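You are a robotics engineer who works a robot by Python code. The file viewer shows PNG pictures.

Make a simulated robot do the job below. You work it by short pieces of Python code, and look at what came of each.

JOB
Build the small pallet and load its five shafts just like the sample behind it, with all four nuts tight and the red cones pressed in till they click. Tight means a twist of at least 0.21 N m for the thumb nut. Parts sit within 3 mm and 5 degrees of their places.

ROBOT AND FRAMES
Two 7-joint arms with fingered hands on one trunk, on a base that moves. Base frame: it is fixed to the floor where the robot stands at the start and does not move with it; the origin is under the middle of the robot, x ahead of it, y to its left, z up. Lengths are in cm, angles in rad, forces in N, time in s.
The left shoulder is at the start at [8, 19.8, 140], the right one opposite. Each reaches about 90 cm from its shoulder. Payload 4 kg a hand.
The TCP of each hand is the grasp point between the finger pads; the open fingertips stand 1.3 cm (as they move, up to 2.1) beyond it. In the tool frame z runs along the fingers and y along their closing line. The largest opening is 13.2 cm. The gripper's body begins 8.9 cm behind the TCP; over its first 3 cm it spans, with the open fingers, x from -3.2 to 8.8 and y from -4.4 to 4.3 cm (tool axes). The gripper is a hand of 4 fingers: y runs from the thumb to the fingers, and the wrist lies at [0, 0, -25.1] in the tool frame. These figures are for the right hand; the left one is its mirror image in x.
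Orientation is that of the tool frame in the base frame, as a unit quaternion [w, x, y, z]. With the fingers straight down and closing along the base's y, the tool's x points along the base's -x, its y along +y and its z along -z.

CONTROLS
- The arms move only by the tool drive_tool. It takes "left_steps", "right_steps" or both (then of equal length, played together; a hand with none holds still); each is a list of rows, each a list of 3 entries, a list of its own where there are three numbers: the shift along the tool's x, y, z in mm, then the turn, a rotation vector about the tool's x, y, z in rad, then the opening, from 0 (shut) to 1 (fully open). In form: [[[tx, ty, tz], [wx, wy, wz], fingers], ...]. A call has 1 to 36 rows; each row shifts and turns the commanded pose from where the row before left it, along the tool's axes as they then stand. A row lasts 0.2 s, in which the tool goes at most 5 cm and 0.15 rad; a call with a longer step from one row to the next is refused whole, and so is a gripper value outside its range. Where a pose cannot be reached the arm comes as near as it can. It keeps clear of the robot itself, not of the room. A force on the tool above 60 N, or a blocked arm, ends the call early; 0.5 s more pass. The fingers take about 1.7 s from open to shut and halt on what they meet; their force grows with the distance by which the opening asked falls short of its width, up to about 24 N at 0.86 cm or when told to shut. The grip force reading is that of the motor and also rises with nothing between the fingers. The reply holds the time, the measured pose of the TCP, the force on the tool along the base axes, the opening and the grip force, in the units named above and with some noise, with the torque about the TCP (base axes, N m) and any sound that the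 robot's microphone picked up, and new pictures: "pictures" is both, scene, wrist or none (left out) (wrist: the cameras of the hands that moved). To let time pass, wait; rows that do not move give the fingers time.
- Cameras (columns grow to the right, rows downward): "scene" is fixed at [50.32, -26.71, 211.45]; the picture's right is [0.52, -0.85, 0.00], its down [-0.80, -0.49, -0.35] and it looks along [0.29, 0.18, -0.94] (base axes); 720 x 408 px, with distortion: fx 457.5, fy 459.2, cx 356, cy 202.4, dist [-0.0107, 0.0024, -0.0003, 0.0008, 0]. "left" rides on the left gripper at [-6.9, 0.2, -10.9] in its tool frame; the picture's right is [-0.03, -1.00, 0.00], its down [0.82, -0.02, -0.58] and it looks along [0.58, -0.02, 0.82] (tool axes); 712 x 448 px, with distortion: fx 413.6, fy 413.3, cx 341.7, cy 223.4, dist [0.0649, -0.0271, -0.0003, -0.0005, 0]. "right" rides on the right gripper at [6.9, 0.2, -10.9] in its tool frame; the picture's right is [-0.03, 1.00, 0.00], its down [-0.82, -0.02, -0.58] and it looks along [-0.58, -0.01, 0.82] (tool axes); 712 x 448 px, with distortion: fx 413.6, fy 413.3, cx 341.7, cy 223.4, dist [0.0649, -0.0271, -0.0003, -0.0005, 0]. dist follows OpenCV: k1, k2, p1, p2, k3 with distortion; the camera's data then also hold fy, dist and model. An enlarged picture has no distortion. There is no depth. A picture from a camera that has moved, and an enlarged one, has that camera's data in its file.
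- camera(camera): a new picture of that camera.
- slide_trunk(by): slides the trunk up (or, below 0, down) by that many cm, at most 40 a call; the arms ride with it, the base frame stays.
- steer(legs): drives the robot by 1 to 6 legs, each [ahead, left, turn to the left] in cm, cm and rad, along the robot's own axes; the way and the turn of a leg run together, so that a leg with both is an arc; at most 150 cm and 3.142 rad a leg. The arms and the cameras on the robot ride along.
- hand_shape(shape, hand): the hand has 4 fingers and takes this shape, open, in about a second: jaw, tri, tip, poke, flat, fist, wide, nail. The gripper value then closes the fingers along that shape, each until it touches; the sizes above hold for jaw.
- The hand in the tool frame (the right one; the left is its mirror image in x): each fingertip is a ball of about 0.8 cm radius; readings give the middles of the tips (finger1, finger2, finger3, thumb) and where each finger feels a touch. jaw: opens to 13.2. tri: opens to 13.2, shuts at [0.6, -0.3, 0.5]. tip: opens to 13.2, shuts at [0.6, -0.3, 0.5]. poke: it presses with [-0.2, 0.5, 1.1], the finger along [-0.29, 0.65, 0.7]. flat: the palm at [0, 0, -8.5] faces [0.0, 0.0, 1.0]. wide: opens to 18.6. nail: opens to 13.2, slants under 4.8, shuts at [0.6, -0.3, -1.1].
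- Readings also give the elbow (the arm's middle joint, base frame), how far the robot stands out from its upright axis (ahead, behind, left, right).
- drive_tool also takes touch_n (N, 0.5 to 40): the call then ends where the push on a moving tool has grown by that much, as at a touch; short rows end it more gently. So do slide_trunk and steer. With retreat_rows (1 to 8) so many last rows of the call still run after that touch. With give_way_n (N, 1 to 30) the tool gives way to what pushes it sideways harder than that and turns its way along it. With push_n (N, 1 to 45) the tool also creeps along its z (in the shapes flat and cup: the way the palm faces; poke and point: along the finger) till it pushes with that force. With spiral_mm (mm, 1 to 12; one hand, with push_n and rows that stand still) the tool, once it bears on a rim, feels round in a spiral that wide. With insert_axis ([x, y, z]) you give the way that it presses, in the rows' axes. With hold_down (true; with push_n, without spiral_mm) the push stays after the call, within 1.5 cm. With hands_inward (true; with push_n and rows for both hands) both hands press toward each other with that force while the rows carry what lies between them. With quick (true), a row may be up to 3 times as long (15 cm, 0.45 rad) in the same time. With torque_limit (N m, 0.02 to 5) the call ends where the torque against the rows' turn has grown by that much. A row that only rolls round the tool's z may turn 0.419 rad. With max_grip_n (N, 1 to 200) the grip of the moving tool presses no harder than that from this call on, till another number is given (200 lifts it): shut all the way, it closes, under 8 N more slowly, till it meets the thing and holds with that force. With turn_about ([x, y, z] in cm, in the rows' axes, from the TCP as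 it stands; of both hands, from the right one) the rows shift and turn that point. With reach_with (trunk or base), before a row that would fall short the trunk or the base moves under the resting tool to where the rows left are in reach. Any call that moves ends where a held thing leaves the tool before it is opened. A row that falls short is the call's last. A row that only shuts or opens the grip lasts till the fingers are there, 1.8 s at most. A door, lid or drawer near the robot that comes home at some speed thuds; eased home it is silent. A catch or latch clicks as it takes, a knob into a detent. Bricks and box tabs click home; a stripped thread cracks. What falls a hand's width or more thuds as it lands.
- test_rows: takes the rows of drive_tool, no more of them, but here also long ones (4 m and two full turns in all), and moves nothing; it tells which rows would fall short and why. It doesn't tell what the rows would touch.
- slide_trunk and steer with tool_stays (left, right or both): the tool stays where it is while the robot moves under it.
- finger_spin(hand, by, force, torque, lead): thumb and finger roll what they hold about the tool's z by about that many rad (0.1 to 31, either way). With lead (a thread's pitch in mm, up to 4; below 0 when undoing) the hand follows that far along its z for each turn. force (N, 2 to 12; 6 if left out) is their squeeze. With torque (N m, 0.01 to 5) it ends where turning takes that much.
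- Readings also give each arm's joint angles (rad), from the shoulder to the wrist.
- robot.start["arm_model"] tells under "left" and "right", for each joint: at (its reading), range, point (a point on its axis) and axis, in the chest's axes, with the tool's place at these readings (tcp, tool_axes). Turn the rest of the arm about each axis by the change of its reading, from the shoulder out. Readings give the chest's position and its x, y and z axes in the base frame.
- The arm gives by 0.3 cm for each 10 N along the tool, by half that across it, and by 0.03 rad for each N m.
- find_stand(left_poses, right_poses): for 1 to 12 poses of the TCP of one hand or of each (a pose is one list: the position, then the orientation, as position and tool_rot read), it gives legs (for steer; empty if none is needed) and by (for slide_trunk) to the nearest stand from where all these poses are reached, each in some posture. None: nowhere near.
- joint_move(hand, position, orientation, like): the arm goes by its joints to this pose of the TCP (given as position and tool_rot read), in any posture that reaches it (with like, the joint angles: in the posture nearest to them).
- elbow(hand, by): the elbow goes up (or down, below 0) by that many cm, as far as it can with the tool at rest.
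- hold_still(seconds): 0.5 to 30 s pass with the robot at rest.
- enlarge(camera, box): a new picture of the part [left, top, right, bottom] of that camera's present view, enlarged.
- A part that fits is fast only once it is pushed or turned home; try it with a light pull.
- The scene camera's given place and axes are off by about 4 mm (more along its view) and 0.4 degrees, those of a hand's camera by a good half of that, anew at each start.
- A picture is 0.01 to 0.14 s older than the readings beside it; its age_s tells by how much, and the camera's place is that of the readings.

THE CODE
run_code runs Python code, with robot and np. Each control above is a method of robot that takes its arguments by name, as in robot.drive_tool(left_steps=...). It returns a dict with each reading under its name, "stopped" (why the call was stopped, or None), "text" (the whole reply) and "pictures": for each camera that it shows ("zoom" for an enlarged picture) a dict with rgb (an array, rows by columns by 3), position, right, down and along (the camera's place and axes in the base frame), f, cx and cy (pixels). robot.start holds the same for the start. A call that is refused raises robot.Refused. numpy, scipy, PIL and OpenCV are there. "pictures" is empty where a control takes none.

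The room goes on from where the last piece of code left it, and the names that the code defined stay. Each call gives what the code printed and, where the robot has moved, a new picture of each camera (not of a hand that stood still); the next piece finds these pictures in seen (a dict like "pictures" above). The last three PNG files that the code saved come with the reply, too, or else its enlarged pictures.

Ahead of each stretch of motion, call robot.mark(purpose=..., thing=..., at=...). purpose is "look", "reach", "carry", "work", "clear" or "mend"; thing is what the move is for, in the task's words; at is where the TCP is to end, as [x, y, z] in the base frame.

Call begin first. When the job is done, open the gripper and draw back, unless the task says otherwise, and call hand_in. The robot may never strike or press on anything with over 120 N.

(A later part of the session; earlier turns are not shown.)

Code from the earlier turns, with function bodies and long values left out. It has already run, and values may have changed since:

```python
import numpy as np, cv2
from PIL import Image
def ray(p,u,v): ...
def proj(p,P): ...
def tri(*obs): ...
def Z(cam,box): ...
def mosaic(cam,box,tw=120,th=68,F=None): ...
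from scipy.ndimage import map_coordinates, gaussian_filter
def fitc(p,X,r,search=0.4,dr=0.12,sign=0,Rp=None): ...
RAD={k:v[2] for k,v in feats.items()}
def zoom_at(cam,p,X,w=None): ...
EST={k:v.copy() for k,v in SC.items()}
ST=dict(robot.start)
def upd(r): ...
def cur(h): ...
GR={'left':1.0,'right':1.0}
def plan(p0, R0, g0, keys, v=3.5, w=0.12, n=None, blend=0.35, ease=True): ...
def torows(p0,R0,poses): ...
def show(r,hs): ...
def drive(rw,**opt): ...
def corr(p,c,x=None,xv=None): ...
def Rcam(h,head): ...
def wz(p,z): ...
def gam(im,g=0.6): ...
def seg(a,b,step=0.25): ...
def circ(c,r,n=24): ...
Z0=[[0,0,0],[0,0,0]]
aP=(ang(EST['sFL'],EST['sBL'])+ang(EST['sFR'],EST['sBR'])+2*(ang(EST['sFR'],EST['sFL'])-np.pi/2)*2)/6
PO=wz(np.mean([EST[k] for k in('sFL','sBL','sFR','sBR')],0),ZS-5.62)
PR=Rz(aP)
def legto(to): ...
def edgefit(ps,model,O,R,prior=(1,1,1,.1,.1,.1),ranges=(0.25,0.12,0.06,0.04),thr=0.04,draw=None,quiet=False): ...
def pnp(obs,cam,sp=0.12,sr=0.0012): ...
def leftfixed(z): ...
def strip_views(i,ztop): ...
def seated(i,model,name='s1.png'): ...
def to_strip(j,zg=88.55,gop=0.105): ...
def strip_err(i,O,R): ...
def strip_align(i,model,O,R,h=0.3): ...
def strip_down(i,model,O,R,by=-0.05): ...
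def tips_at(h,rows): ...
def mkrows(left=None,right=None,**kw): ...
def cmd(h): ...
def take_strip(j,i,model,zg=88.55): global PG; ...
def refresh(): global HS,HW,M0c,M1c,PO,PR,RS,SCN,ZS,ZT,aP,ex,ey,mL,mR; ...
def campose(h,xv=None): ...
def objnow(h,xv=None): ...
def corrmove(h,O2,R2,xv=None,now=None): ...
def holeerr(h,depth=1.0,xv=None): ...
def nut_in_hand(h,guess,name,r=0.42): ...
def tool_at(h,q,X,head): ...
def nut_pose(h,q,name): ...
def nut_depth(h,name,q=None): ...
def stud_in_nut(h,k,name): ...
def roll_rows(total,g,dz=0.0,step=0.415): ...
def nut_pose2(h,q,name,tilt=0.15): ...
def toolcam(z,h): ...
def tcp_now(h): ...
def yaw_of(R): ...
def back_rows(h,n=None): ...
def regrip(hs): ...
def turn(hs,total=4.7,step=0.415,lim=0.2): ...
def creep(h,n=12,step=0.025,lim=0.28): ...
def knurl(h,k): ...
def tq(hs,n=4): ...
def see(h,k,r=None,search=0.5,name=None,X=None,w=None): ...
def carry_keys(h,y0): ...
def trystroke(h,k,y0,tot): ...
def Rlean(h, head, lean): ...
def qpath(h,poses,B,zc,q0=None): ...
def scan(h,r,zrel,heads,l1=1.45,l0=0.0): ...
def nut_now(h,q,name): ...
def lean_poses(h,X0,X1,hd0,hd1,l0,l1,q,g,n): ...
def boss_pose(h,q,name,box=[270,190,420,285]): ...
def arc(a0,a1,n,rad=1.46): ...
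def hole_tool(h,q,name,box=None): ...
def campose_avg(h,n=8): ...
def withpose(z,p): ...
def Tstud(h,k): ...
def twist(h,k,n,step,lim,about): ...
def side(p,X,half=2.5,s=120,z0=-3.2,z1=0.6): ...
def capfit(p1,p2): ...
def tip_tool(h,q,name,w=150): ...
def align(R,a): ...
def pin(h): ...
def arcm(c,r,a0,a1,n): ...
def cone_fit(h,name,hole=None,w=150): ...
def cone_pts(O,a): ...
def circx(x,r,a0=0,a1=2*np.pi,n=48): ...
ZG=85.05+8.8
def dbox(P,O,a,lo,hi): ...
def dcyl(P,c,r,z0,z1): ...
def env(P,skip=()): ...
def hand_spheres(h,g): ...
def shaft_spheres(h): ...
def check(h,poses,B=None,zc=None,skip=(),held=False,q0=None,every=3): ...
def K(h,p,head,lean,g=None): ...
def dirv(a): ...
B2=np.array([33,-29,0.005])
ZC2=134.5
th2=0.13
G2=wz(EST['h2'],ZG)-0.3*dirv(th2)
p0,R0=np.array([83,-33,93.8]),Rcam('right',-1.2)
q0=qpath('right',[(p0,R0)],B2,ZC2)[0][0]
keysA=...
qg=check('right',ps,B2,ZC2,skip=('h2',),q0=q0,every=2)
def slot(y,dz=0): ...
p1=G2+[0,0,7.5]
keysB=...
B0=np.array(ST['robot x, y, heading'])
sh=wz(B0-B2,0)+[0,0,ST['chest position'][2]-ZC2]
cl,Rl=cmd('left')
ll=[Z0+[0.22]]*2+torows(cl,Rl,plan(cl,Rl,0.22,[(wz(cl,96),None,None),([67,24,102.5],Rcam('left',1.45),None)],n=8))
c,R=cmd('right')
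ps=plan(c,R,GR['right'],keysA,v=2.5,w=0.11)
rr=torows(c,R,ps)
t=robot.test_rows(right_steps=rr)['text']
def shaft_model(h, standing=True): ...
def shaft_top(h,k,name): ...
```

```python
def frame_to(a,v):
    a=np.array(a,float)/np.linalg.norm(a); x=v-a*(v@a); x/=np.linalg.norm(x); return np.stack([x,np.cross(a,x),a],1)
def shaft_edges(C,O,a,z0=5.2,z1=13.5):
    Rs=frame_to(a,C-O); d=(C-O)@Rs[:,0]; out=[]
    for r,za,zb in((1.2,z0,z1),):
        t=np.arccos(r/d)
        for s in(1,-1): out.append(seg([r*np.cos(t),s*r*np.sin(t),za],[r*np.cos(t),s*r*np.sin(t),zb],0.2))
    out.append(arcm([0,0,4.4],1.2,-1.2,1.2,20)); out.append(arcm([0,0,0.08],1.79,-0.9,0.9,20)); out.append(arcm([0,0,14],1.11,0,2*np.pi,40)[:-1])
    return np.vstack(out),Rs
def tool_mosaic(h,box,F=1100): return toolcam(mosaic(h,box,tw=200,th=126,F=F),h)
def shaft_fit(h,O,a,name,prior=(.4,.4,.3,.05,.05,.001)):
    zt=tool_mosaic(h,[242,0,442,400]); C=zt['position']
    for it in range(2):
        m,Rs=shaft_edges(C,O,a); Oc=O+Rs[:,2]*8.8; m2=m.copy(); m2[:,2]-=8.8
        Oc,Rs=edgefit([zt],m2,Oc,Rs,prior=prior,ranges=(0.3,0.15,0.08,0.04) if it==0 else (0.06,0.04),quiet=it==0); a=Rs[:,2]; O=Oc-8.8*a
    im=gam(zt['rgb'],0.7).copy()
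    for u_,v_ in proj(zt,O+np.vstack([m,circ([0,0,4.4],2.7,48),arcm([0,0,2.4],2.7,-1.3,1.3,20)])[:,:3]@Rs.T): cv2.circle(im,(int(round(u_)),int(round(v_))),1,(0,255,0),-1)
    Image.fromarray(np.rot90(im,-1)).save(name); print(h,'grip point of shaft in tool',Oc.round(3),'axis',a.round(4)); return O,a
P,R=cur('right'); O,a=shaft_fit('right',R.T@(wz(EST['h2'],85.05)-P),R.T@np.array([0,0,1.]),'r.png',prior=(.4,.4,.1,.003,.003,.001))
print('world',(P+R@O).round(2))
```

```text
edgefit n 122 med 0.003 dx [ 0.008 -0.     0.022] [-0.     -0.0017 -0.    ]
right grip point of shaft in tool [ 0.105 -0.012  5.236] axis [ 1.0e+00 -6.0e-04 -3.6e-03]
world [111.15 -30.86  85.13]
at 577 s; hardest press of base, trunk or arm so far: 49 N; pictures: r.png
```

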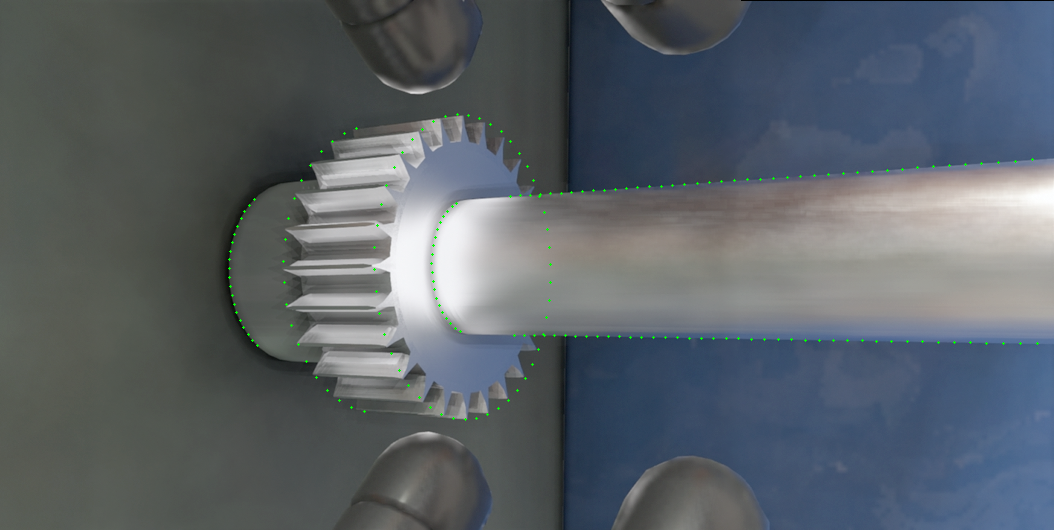

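```python
def advance(h,Oc,zt=0.12):
    d=(np.array(Oc)-[0,0,zt])*10; g=GR[h]
    return {h+'_steps':[[list(map(float,d*w)),[0,0,0],g_] for w,g_ in zip((0.15,0.27,0.27,0.19,0.09,0.03),(g,g,g,0.3,0.27,0.24))]}
Oc=O+8.8*a
r=drive(advance('right',Oc))
O,a=shaft_fit('right',O-Oc+[0,0,0.12],a,'r0.png')
if not r['stopped'] and np.linalg.norm(O+8.8*a-[0,0,0.12])<0.3:
    r=drive({'right_steps':[Z0+[0.0]]*6},max_grip_n=200); print(ST['right_fingertips'])
    O,a=shaft_fit('right',O,a,'r.png')
```

```text
stopped: None | t 578.7
  right [110.91 -30.91  94.05] yaw -1.5064 z [9.917e-01 1.284e-01 1.000e-04] F [-0.2, -0.5, 0.4] T [-0.03, -0.01, 0.0] gap 3.24 grip 0.0 q [-0.307, 0.548, -0.115, 0.834, 0.457, 0.412, 0.935]
  > right joints allow a turn about the tool's z of: [2.094, -4.014]
  > hardest press of base, trunk or arm so far: 49 N
  > stops so far: 1
edgefit n 124 med 0.0044 dx [-0.013 -0.001 -0.035] [-0.0005  0.0061  0.    ]
right grip point of shaft in tool [-0.032 -0.013  0.247] axis [ 0.9999 -0.0022  0.0136]
stopped: None | t 580.8
  right [111.1  -30.86  94.05] yaw -2.2918 z [0.9917 0.1285 0.0015] F [1.7, 0.6, 1.7] T [-0.01, -0.04, 0.05] gap 2.0 grip 23.8 q [-0.307, 0.55, -0.115, 0.834, 0.456, 0.412, 0.937]
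  > left_mean force: [0.11, 0.07, -0.06]
  > right_mean force: [1.05, 0.16, 0.35]
  > right_touch: [[1.75, 1.2, 0.21], [-1.78, 1.19, 0.2], [-1.83, -1.07, 0.24], [1.92, -0.99, 0.21]]
  > right joints allow a turn about the tool's z of: [2.094, -4.014]
  > hardest press of base, trunk or arm so far: 49 N
  > stops so far: 1
[[1.79, 1.53, 0.36], [-1.83, 1.63, 0.42], [-1.86, -1.47, 0.38], [1.93, -1.51, 0.37]]
edgefit n 120 med 0.0094 dx [ 0.006 -0.001 -0.012] [-0.0005  0.0048  0.    ]
right grip point of shaft in tool [ 0.025  0.044 -0.164] axis [1.e+00 1.e-04 1.e-03]
at 581 s; hardest press of base, trunk or arm so far: 49 N; pictures: scene, right, r0.png, r.png
```

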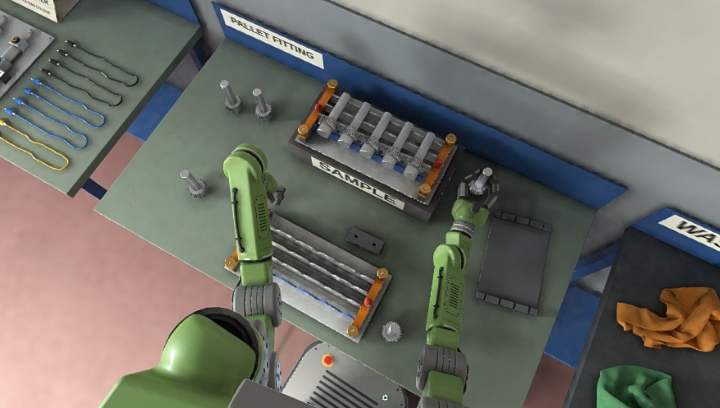

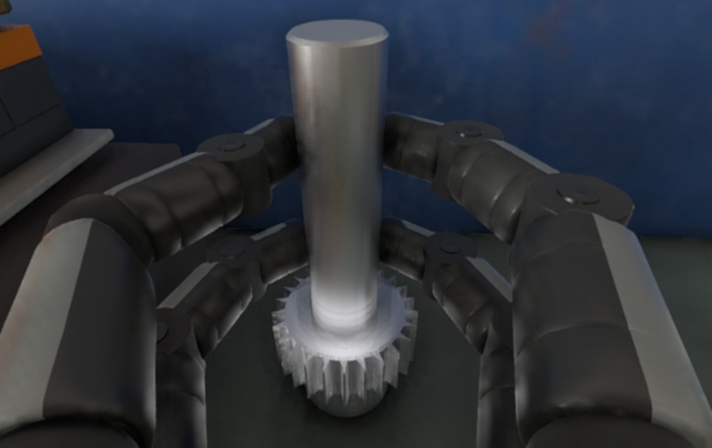

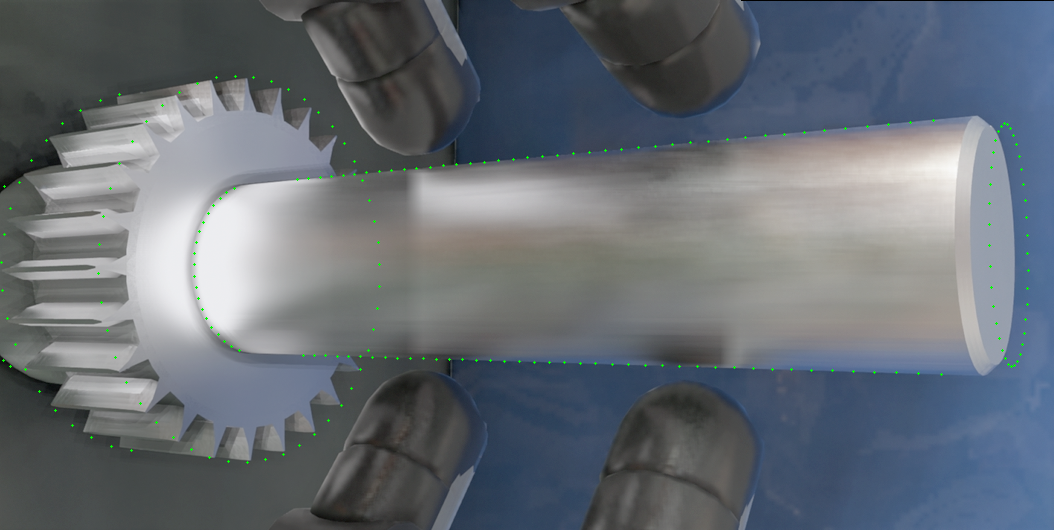

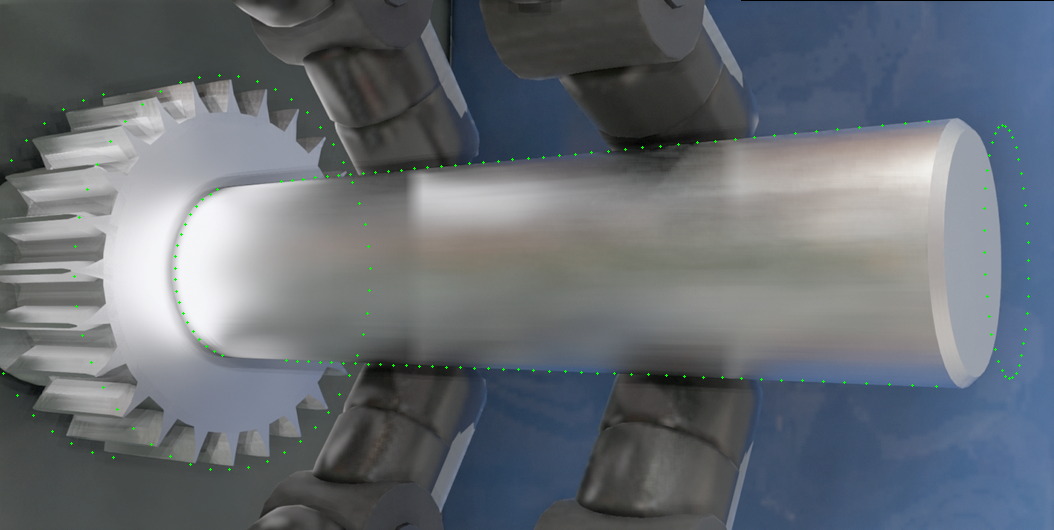

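```python
def edge_score(zt,pts,im=None):
    f=gaussian_filter(np.sqrt(zt['rgb'].astype(np.float32)+4),(1.2,1.2,0)); gy,gx=np.gradient(f,axis=(0,1)); return gx,gy
def shaft_fit(h,O,a,name,prior=(.4,.4,.3,.05,.05,.001),srch=0.6):
    zt=tool_mosaic(h,[232,0,452,448]); C=zt['position']; gx,gy=edge_score(zt,None)
    def model(O,a):
        m,Rs=shaft_edges(C,O,a); m=np.vstack([m[:-39],circ([0,0,14],1.085,48),arcm([0,0,13.88],1.2,-1.3,1.3,24)]); return m,Rs
    def score(m,O,Rs):
        P=O+m[:,:3]@Rs.T; uv=proj(zt,P); t=proj(zt,P+0.01*m[:,3:]@Rs.T)-uv; t/=np.linalg.norm(t,axis=1)[:,None]
        g=np.stack([map_coordinates(gx[...,k],uv.T[::-1],order=1)*-t[:,1]+map_coordinates(gy[...,k],uv.T[::-1],order=1)*t[:,0] for k in range(3)],1); return np.sqrt(np.linalg.norm(g,axis=1)).mean()
    def fit(m,O,Rs,rg,pr):
        m2=m.copy(); m2[:,2]-=8.8; Oc,Rs=edgefit([zt],m2,O+Rs[:,2]*8.8,Rs,prior=pr,ranges=rg,thr=0.02,quiet=True); return Oc-8.8*Rs[:,2],Rs[:,2]
    m,Rs=model(O,a); lines=m[np.abs(m[:,5])>0.9]
    O,a=fit(lines,O,Rs,(0.3,0.15,0.06),(prior[0],prior[1],0.001,prior[3],prior[4],.001))
    m,Rs=model(O,a); top=m[m[:,2]>13.8]; ds=np.arange(-srch,srch,0.01); O=O+a*ds[np.argmax([score(top,O+a*d,Rs) for d in ds])]
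    for rg in((0.1,0.06),(0.05,0.03)):
        m,Rs=model(O,a); O,a=fit(m,O,Rs,rg,prior)
    m,Rs=model(O,a); im=gam(zt['rgb'],0.7).copy()
    for u_,v_ in proj(zt,O+np.vstack([m,circ([0,0,4.4],2.7,48),arcm([0,0,2.4],2.7,-1.3,1.3,20)])[:,:3]@Rs.T): cv2.circle(im,(int(round(u_)),int(round(v_))),1,(0,255,0),-1)
    Image.fromarray(np.rot90(im,-1)).save(name); print(h,'grip point of shaft in tool',(O+8.8*a).round(3),'axis',a.round(4)); return O,a
O,a=shaft_fit('right',O,a,'r.png')
```

```text
right grip point of shaft in tool [-0.23   0.043 -0.072] axis [ 9.997e-01  5.000e-04 -2.390e-02]
at 581 s; hardest press of base, trunk or arm so far: 49 N; pictures: r.png
```

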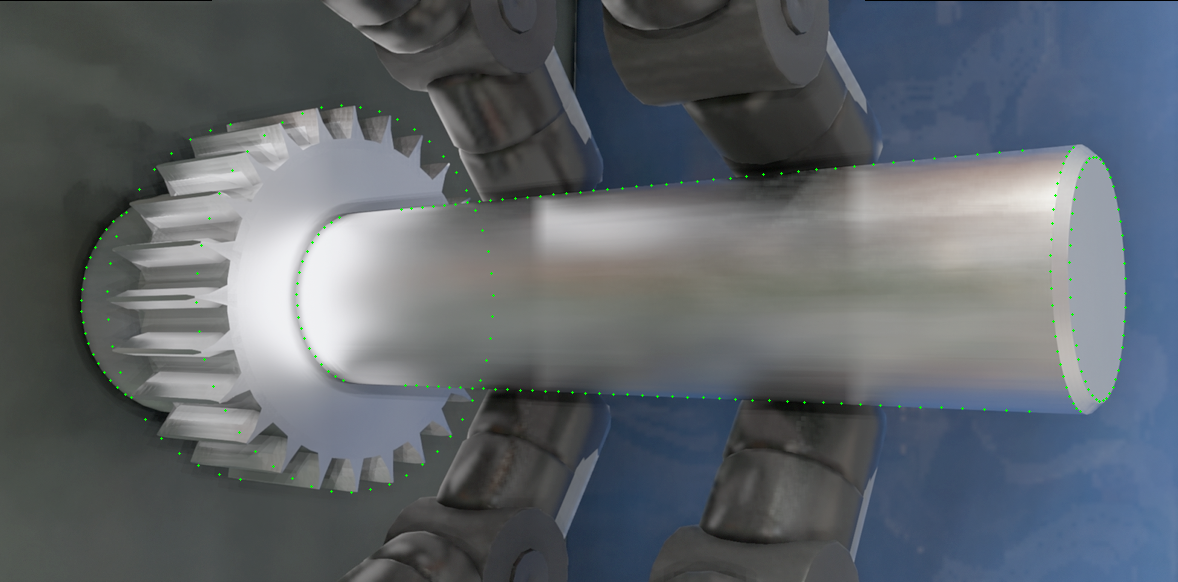

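```python
robot.mark(purpose='carry',thing='shaft to the rightmost place of the pallet',at=[float(x) for x in slot(-13.2)])
r=upd(robot.slide_trunk(by=7.3)); show(r,['right']); print(ST['chest position'],ST['right_fingertips'])
O,a=shaft_fit('right',O,a,'r.png')
```

```text
stopped: the held thing left the tool; the commanded pose is now the measured one | t 581.9
  right [111.01 -30.88  96.56] yaw 0.0000 z [0.9919 0.127  0.    ] F [-0.6, 0.0, 0.5] T [-0.04, 0.07, 0.03] gap 0.26 grip 0.1 q [-0.309, 0.532, -0.105, 0.869, 0.511, 0.384, 0.894]
  > hardest press of base, trunk or arm so far: 49 N
  > stops so far: 1
  > stopped: the held thing left the tool; the commanded pose is now the measured one
[33.3, -28.91, 136.69] [[1.82, 0.94, 0.45], [-1.81, 1.11, 0.49], [-1.86, -0.93, 0.54], [1.87, -0.96, 0.49]]
right grip point of shaft in tool [-0.659  0.035 -0.123] axis [ 0.9997 -0.0119 -0.0222]
at 582 s; hardest press of base, trunk or arm so far: 49 N; pictures: scene, right, left, r.png
```

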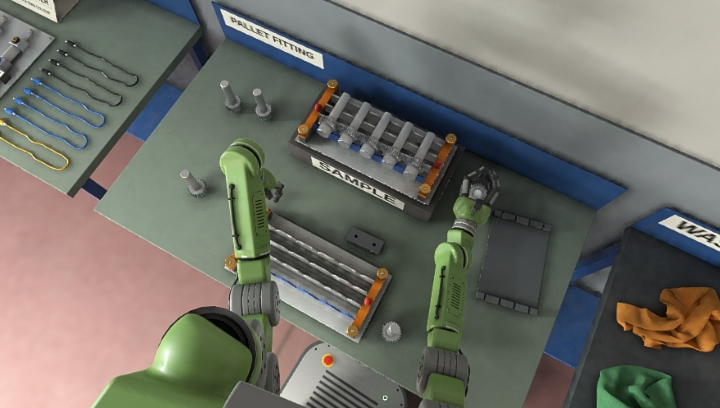

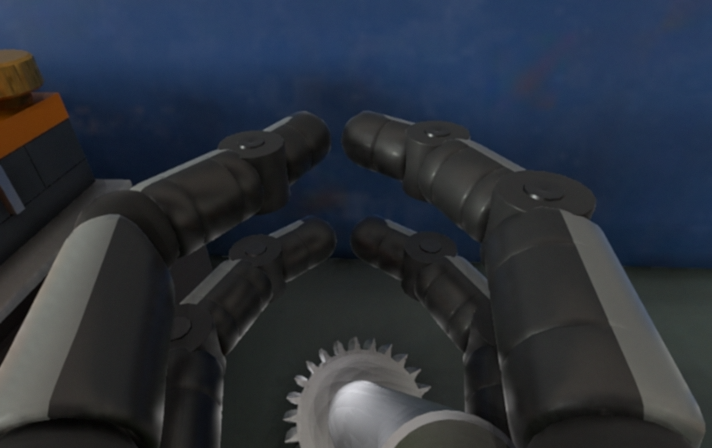

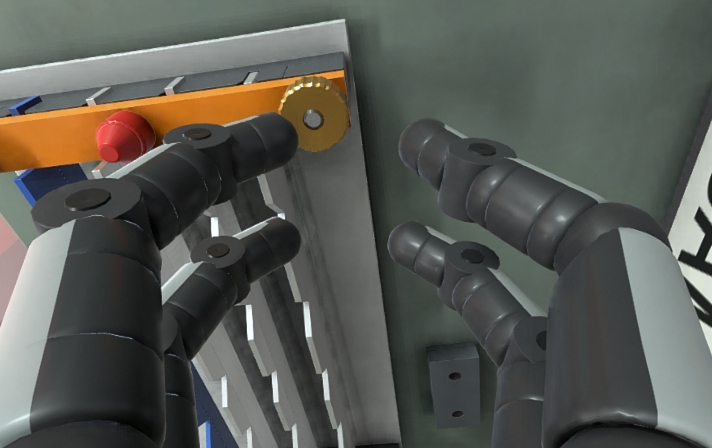

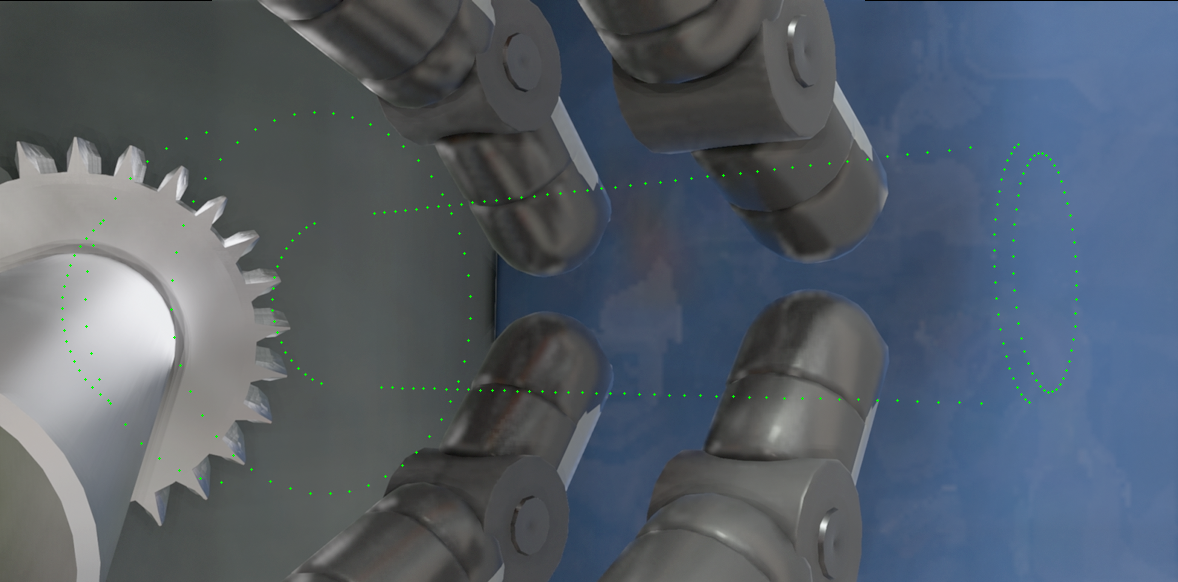

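```python
zs=corr(Z('scene',[420,152,540,220]),'scene'); Image.fromarray(gam(zs['rgb'],0.7)).resize((1440,816),Image.BICUBIC).save('s.png')
pr=robot.camera(camera='right')['pictures']['right']; Image.fromarray(gam(pr['rgb'],0.6)).resize((1424,896),Image.BICUBIC).save('r.png')
print(r['text'])
```

```text
clock: 581.9
left_position: [73.03, 15.55, 96.94]
left_tool_rot: [-0.001, -0.665, 0.747, 0.001]
left_ft_force: [0.4, 0.0, -1.0]
left_torque: [0.03, 0.0, -0.02]
left_finger_gap: 2.85
left_grip_force: 0.0
left_shape: tip
left_fingertips: [[-1.81, 2.23, 0.53], [1.84, 2.25, 0.54], [1.75, -2.38, 0.47], [-1.87, -2.25, 0.53]]
left_joint angles: [0.648, -0.232, 1.115, 1.134, 1.977, 2.714, -1.932]
left_elbow: [49.86, -2.41, 112.57]
right_position: [111.01, -30.88, 96.56]
right_tool_rot: [-0.045, 0.706, 0.045, 0.706]
right_ft_force: [-0.6, 0.0, 0.5]
right_torque: [-0.04, 0.07, 0.03]
right_finger_gap: 0.26
right_grip_force: 0.1
right_shape: tip
right_fingertips: [[1.82, 0.94, 0.45], [-1.81, 1.11, 0.49], [-1.86, -0.93, 0.54], [1.87, -0.96, 0.49]]
right_joint angles: [-0.309, 0.532, -0.105, 0.869, 0.511, 0.384, 0.894]
right_elbow: [58.66, -43.09, 108.24]
trunk travel left (down, up): [-77.6, 6.4]
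robot x, y, heading: [33.11, -28.91, 0.007]
stands out: [80.0, 27.5, 53.9, 28.1]
chest position: [33.3, -28.91, 136.69]
chest axes: [[1.0, 0.0064, -0.003], [-0.0064, 1.0, -0.0012], [0.003, 0.0012, 1.0]]
hardest press of base, trunk or arm so far: 49 N
stops so far: 1
stopped: the held thing left the tool; the commanded pose is now the measured one
at 582 s; hardest press of base, trunk or arm so far: 49 N; pictures: s.png, r.png
```

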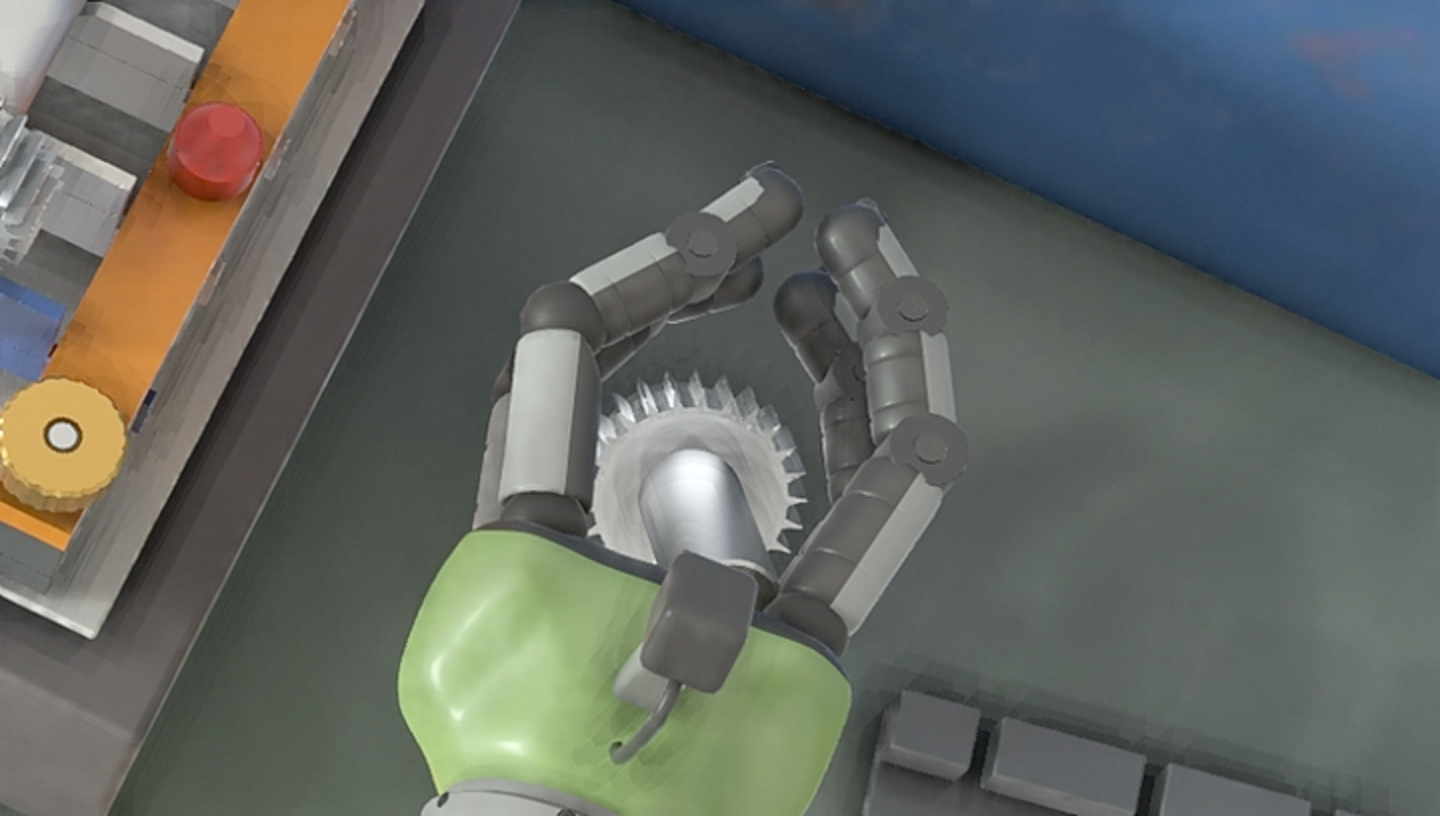

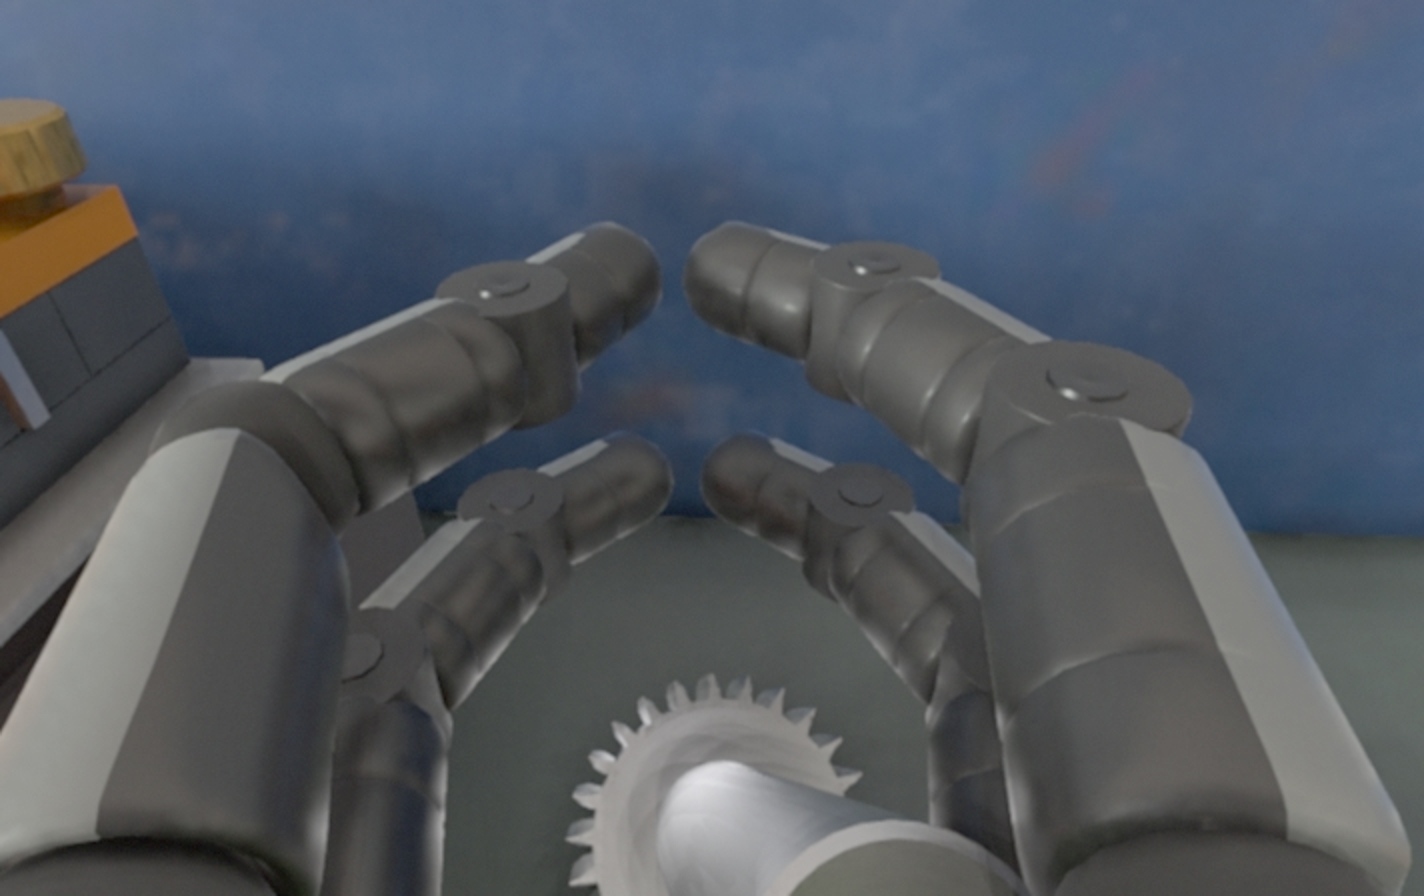

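```python
prc=corr(pr,'right'); P,R=cur('right')
G,e=tri((zs,347,253),(prc,357,415)); print('gear top centre',G.round(2),e,(R.T@(G-P)).round(2))
zm=corr(mosaic('right',[232,300,532,448],tw=200,th=126,F=1100),'right')
mm=np.vstack([circ([0,0,0],2.2,60),circ([0,0,0],1.2,36),circ([0,0,9.6],1.085,40),circ([0,0,9.48],1.2,40)])
o,rv=ray(prc,447,470); s_=np.linspace(2,10,400); T=(o+s_[:,None]*rv)[np.argmin(np.abs(np.linalg.norm(o+s_[:,None]*rv-G,axis=1)-9.6))]; print('top guess',T.round(2))
Rs=frame_to(T-G,np.array([1.,0,0])); G2_,Rs=edgefit([zm,zs],mm,G,Rs,prior=(.5,.5,.5,.1,.1,.001),ranges=(0.25,0.12,0.06),thr=0.02,draw='a.png')
a=Rs[:,2]; print('gear',G2_.round(2),'axis',a.round(3),'tilt',np.degrees(np.arccos(a[2])).round(1),'hub end',(G2_-4.4*a).round(2),'top',(G2_+9.6*a).round(2))
print('in tool: hub end',(R.T@(G2_-4.4*a-P)).round(2),'top',(R.T@(G2_+9.6*a-P)).round(2))
u_=wz(a,0)/np.linalg.norm(a[:2]); piv=G2_-4.4*a+1.75*(u_*a[2]-np.array([0,0,1.])*np.linalg.norm(a[:2])); print('pivot',piv.round(2),'upright centre',(piv-1.75*u_).round(2),(R.T@(piv-1.75*u_-P)).round(2))
```

```text
gear top centre [106.52 -31.79  92.93] [0.008, 0.008] [-3.63  0.33 -4.57]
top guess [101.55 -32.76 101.08]
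edgefit n 221 med 0.0326 dx [-0.097 -0.066 -1.01 ] [0.0136 0.0012 0.    ]
gear [106.96 -31.74  92.01] axis [-0.517 -0.115  0.848] tilt 32.0 hub end [109.23 -31.24  88.28] top [102.   -32.85 100.15]
in tool: hub end [-8.28  0.13 -1.81] top [ 3.59  0.81 -9.19]
pivot [107.79 -31.56  87.35] upright centre [109.49 -31.18  87.35] [-9.21  0.1  -1.54]
at 582 s; hardest press of base, trunk or arm so far: 49 N; pictures: a.png
```

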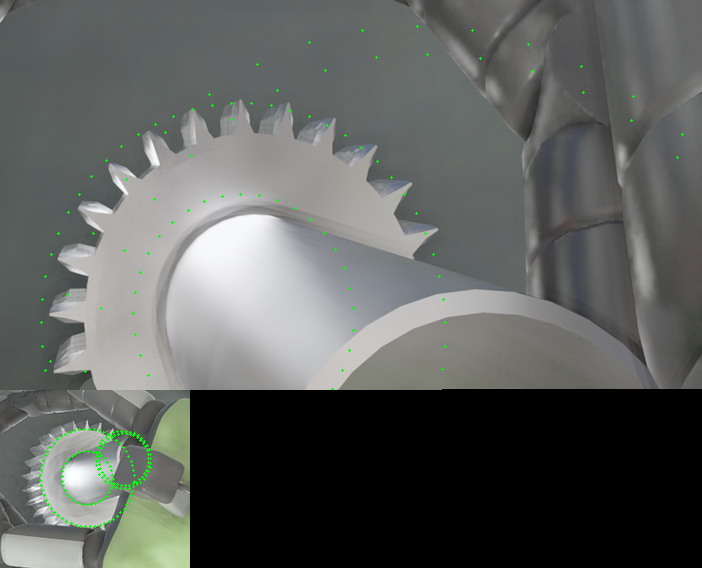

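```python
import inspect
from PIL import Image
r1=robot.camera(camera='scene'); r2=robot.camera(camera='right'); r3=robot.camera(camera='left')
print(r2['text'])
Image.fromarray(r1['pictures']['scene']['rgb']).resize((1440,816)).save('s.png')
Image.fromarray(r2['pictures']['right']['rgb']).resize((1424,896)).save('r.png')
Image.fromarray(r3['pictures']['left']['rgb']).save('l.png')
```

```text
taken
at 582 s; hardest press of base, trunk or arm so far: 49 N; pictures: s.png, r.png, l.png
```

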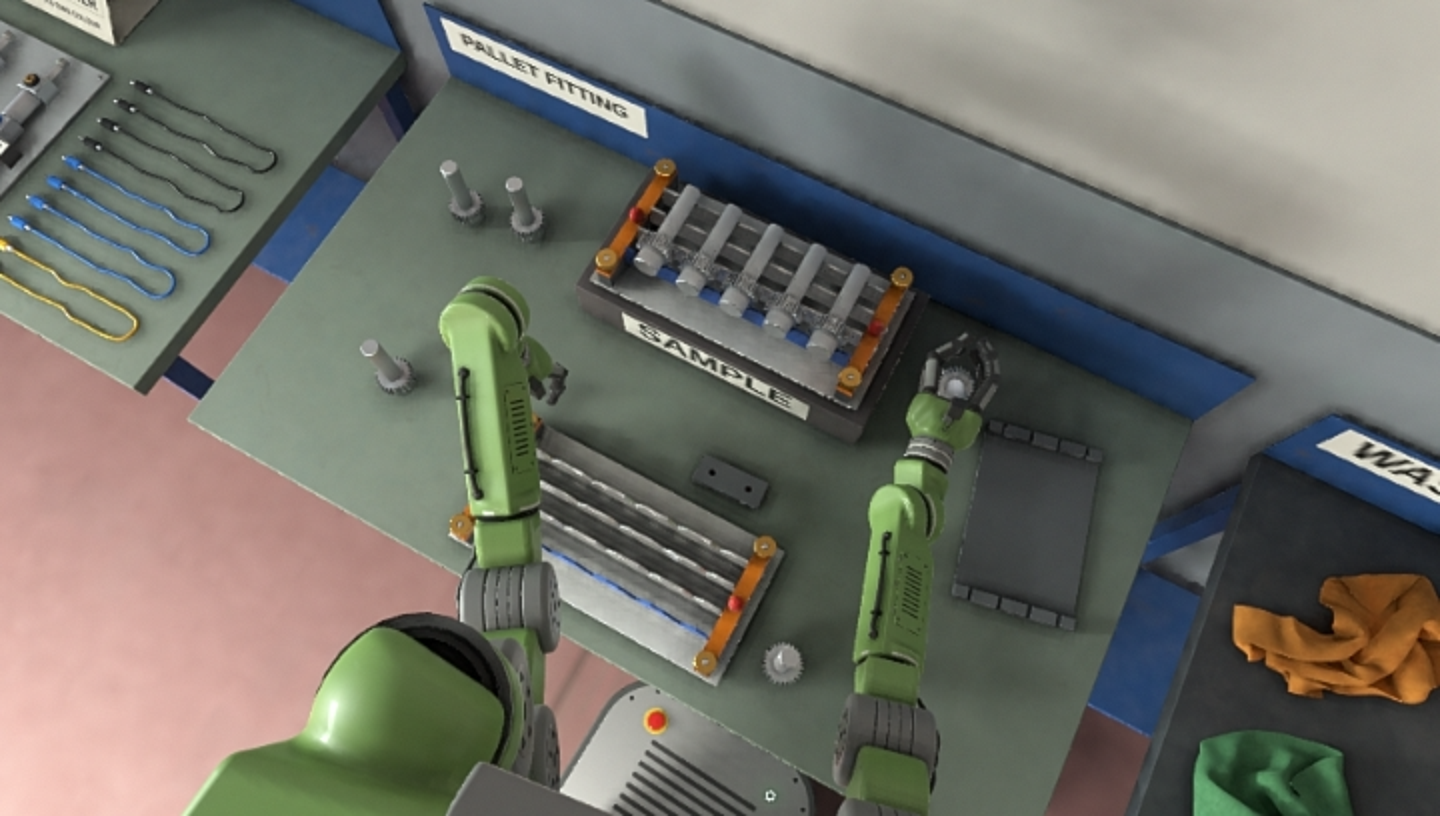

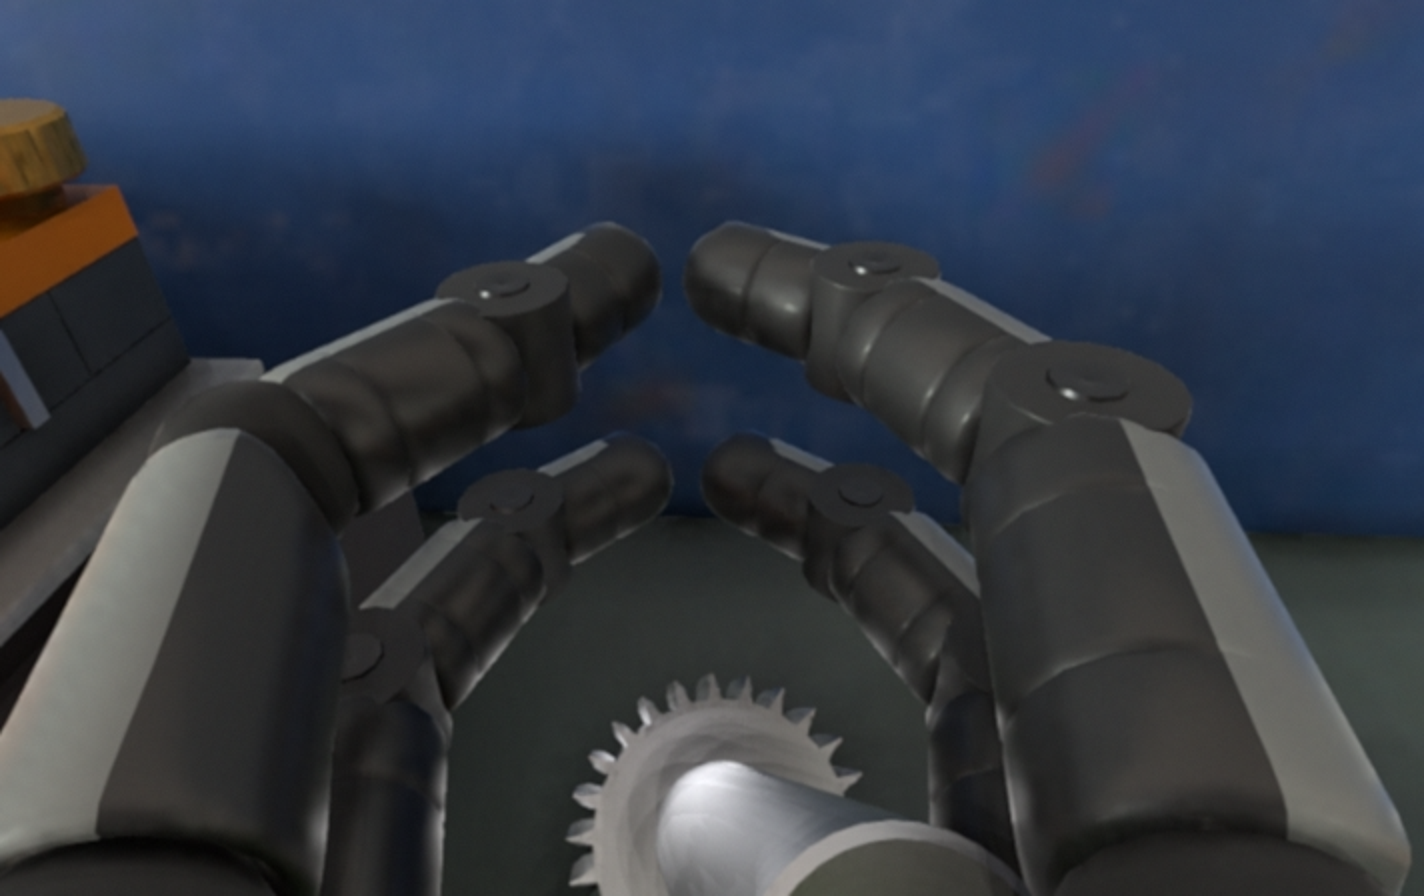

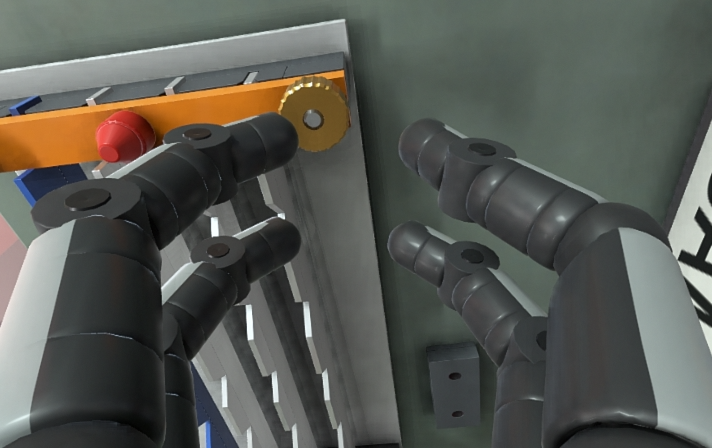

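```python
zs=Z('scene',[450,165,510,215]); Image.fromarray(gam(zs['rgb'],0.8)).save('a.png'); print(zs['rgb'].shape)
zr=Z('right',[260,315,530,448]); Image.fromarray(gam(zr['rgb'],0.8)).save('b.png'); print(zr['rgb'].shape)
```

```text
(411, 720, 3)
(449, 712, 3)
at 582 s; hardest press of base, trunk or arm so far: 49 N; pictures: a.png, b.png
```

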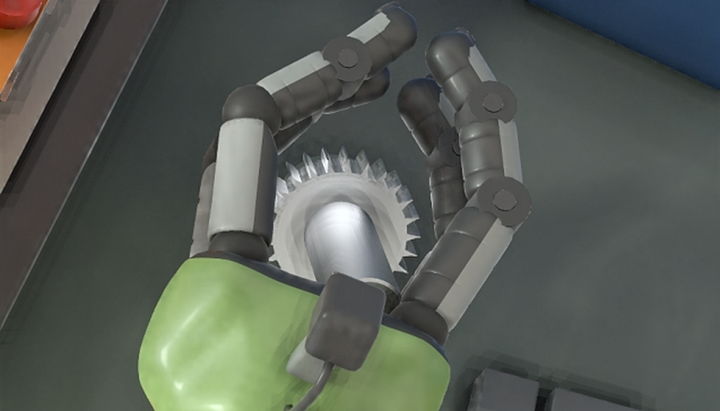

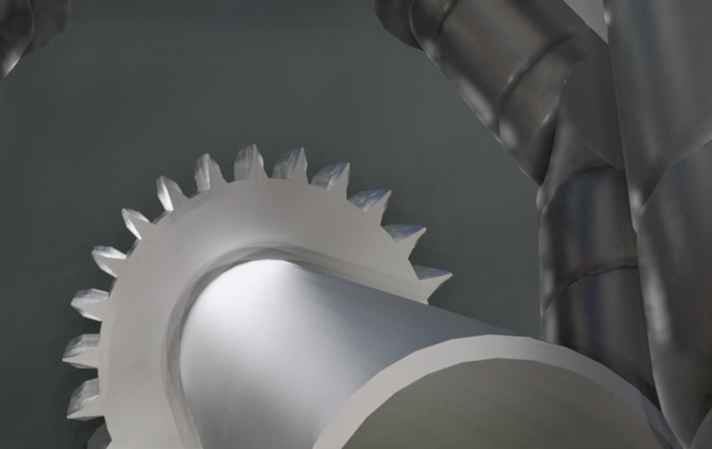

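```python
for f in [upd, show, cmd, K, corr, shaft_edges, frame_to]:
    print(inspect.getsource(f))
from scipy.optimize import least_squares
from scipy.spatial.transform import Rotation as Rot
zrc=corr(zr,'right')
obs=[(4.4,2.7,[(66,418),(62,360),(70,304),(92,254),(122,210),(158,177),(206,152),(254,144),(303,147),(350,163),(392,190),(426,228),(452,273)]),
(4.4,1.2,[(180,350),(195,300),(230,268),(270,260),(200,445)]),
(13.88,1.2,[(313,445),(370,380),(440,342),(500,335),(580,356),(650,403),(680,440)]),
(14,1.085,[(343,447),(400,392),(480,358),(520,357),(590,380),(655,425)])]
def cdist(p,O,a,s,r,uv):
    Rs=frame_to(a); t=np.linspace(0,2*np.pi,720); P=O+a*s+r*(np.outer(np.cos(t),Rs[:,0])+np.outer(np.sin(t),Rs[:,1])); q=proj(p,P)
    import matplotlib.path as mp
    out=[]
    for u in uv:
        out.append(cv2.pointPolygonTest(q.astype(np.float32),(float(u[0]),float(u[1])),True))
    return out
def cdist(p,O,a,s,r,uv):
    Rs=frame_to(a); t=np.linspace(0,2*np.pi,720); P=O+a*s+r*(np.outer(np.cos(t),Rs[:,0])+np.outer(np.sin(t),Rs[:,1])); q=proj(p,P).astype(np.float32)
    return [cv2.pointPolygonTest(q,(float(u[0]),float(u[1])),True) for u in uv]
def unp(x):
    a=np.array([x[3],x[4],1.]); a/=np.linalg.norm(a); return np.array(x[:3]),a
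def res(x,con=False):
    O,a=unp(x); r=[]
    for s,rr,uv in obs: r+=cdist(zrc,O,a,s,rr,uv)
    if con: r.append(100*(O[2]-1.7*np.hypot(a[0],a[1])-85.05))
    return np.array(r)
for con in(False,True):
    s=least_squares(res,[108,-31,85.8,-0.4,-0.15],args=(con,),diff_step=1e-4,x_scale=[1,1,1,.1,.1]); O,a=unp(s.x)
    pT,RT=cur('right')
    print(con,O.round(2),a.round(3),'tilt',np.degrees(np.arccos(a[2])).round(1),'rms',np.sqrt(np.mean(s.fun**2)).round(2),'top',(O+14*a).round(2),'tool top',(RT.T@(O+14*a-pT)).round(2),'tool hub',(RT.T@(O-pT)).round(2))
```

```text
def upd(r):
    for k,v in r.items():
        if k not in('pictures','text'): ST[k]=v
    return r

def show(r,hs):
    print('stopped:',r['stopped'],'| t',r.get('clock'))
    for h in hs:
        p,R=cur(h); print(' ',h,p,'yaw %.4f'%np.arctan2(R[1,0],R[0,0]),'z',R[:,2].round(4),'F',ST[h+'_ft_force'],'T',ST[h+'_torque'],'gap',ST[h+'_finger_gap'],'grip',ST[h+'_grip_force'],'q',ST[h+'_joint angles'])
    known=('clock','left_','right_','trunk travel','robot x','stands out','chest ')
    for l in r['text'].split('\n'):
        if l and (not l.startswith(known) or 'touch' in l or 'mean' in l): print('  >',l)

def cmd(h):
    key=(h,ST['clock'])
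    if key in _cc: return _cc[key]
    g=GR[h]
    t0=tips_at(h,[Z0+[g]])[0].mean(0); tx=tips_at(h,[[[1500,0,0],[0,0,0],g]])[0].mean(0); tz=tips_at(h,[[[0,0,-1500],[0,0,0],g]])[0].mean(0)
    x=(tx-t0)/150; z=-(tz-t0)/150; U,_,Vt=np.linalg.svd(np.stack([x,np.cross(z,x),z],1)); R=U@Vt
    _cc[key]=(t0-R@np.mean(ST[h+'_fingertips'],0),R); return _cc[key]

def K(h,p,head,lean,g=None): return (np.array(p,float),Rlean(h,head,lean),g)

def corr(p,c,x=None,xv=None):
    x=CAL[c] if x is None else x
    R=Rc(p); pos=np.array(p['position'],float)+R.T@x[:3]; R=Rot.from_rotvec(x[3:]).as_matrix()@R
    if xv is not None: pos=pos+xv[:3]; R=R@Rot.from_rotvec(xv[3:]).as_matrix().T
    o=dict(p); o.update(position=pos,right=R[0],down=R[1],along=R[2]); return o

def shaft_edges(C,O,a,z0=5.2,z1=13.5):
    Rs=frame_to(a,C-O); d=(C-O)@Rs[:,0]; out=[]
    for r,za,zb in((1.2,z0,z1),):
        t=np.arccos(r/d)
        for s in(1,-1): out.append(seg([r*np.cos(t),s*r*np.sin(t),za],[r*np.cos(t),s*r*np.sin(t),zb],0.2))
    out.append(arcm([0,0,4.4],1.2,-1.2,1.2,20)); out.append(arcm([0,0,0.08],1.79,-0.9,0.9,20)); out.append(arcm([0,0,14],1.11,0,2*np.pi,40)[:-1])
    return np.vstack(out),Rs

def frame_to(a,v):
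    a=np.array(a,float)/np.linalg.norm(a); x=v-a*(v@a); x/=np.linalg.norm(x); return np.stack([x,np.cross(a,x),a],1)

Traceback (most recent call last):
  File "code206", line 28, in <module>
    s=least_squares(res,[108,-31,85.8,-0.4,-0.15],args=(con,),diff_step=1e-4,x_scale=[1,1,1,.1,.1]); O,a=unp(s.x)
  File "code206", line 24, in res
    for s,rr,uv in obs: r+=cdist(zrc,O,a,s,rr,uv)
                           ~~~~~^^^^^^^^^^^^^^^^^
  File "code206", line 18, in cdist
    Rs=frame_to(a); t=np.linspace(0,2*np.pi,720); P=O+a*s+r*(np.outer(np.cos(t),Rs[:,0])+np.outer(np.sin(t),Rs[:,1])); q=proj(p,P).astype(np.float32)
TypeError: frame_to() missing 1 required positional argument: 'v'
at 582 s; hardest press of base, trunk or arm so far: 49 N; pictures: none, as the robot has not moved
```

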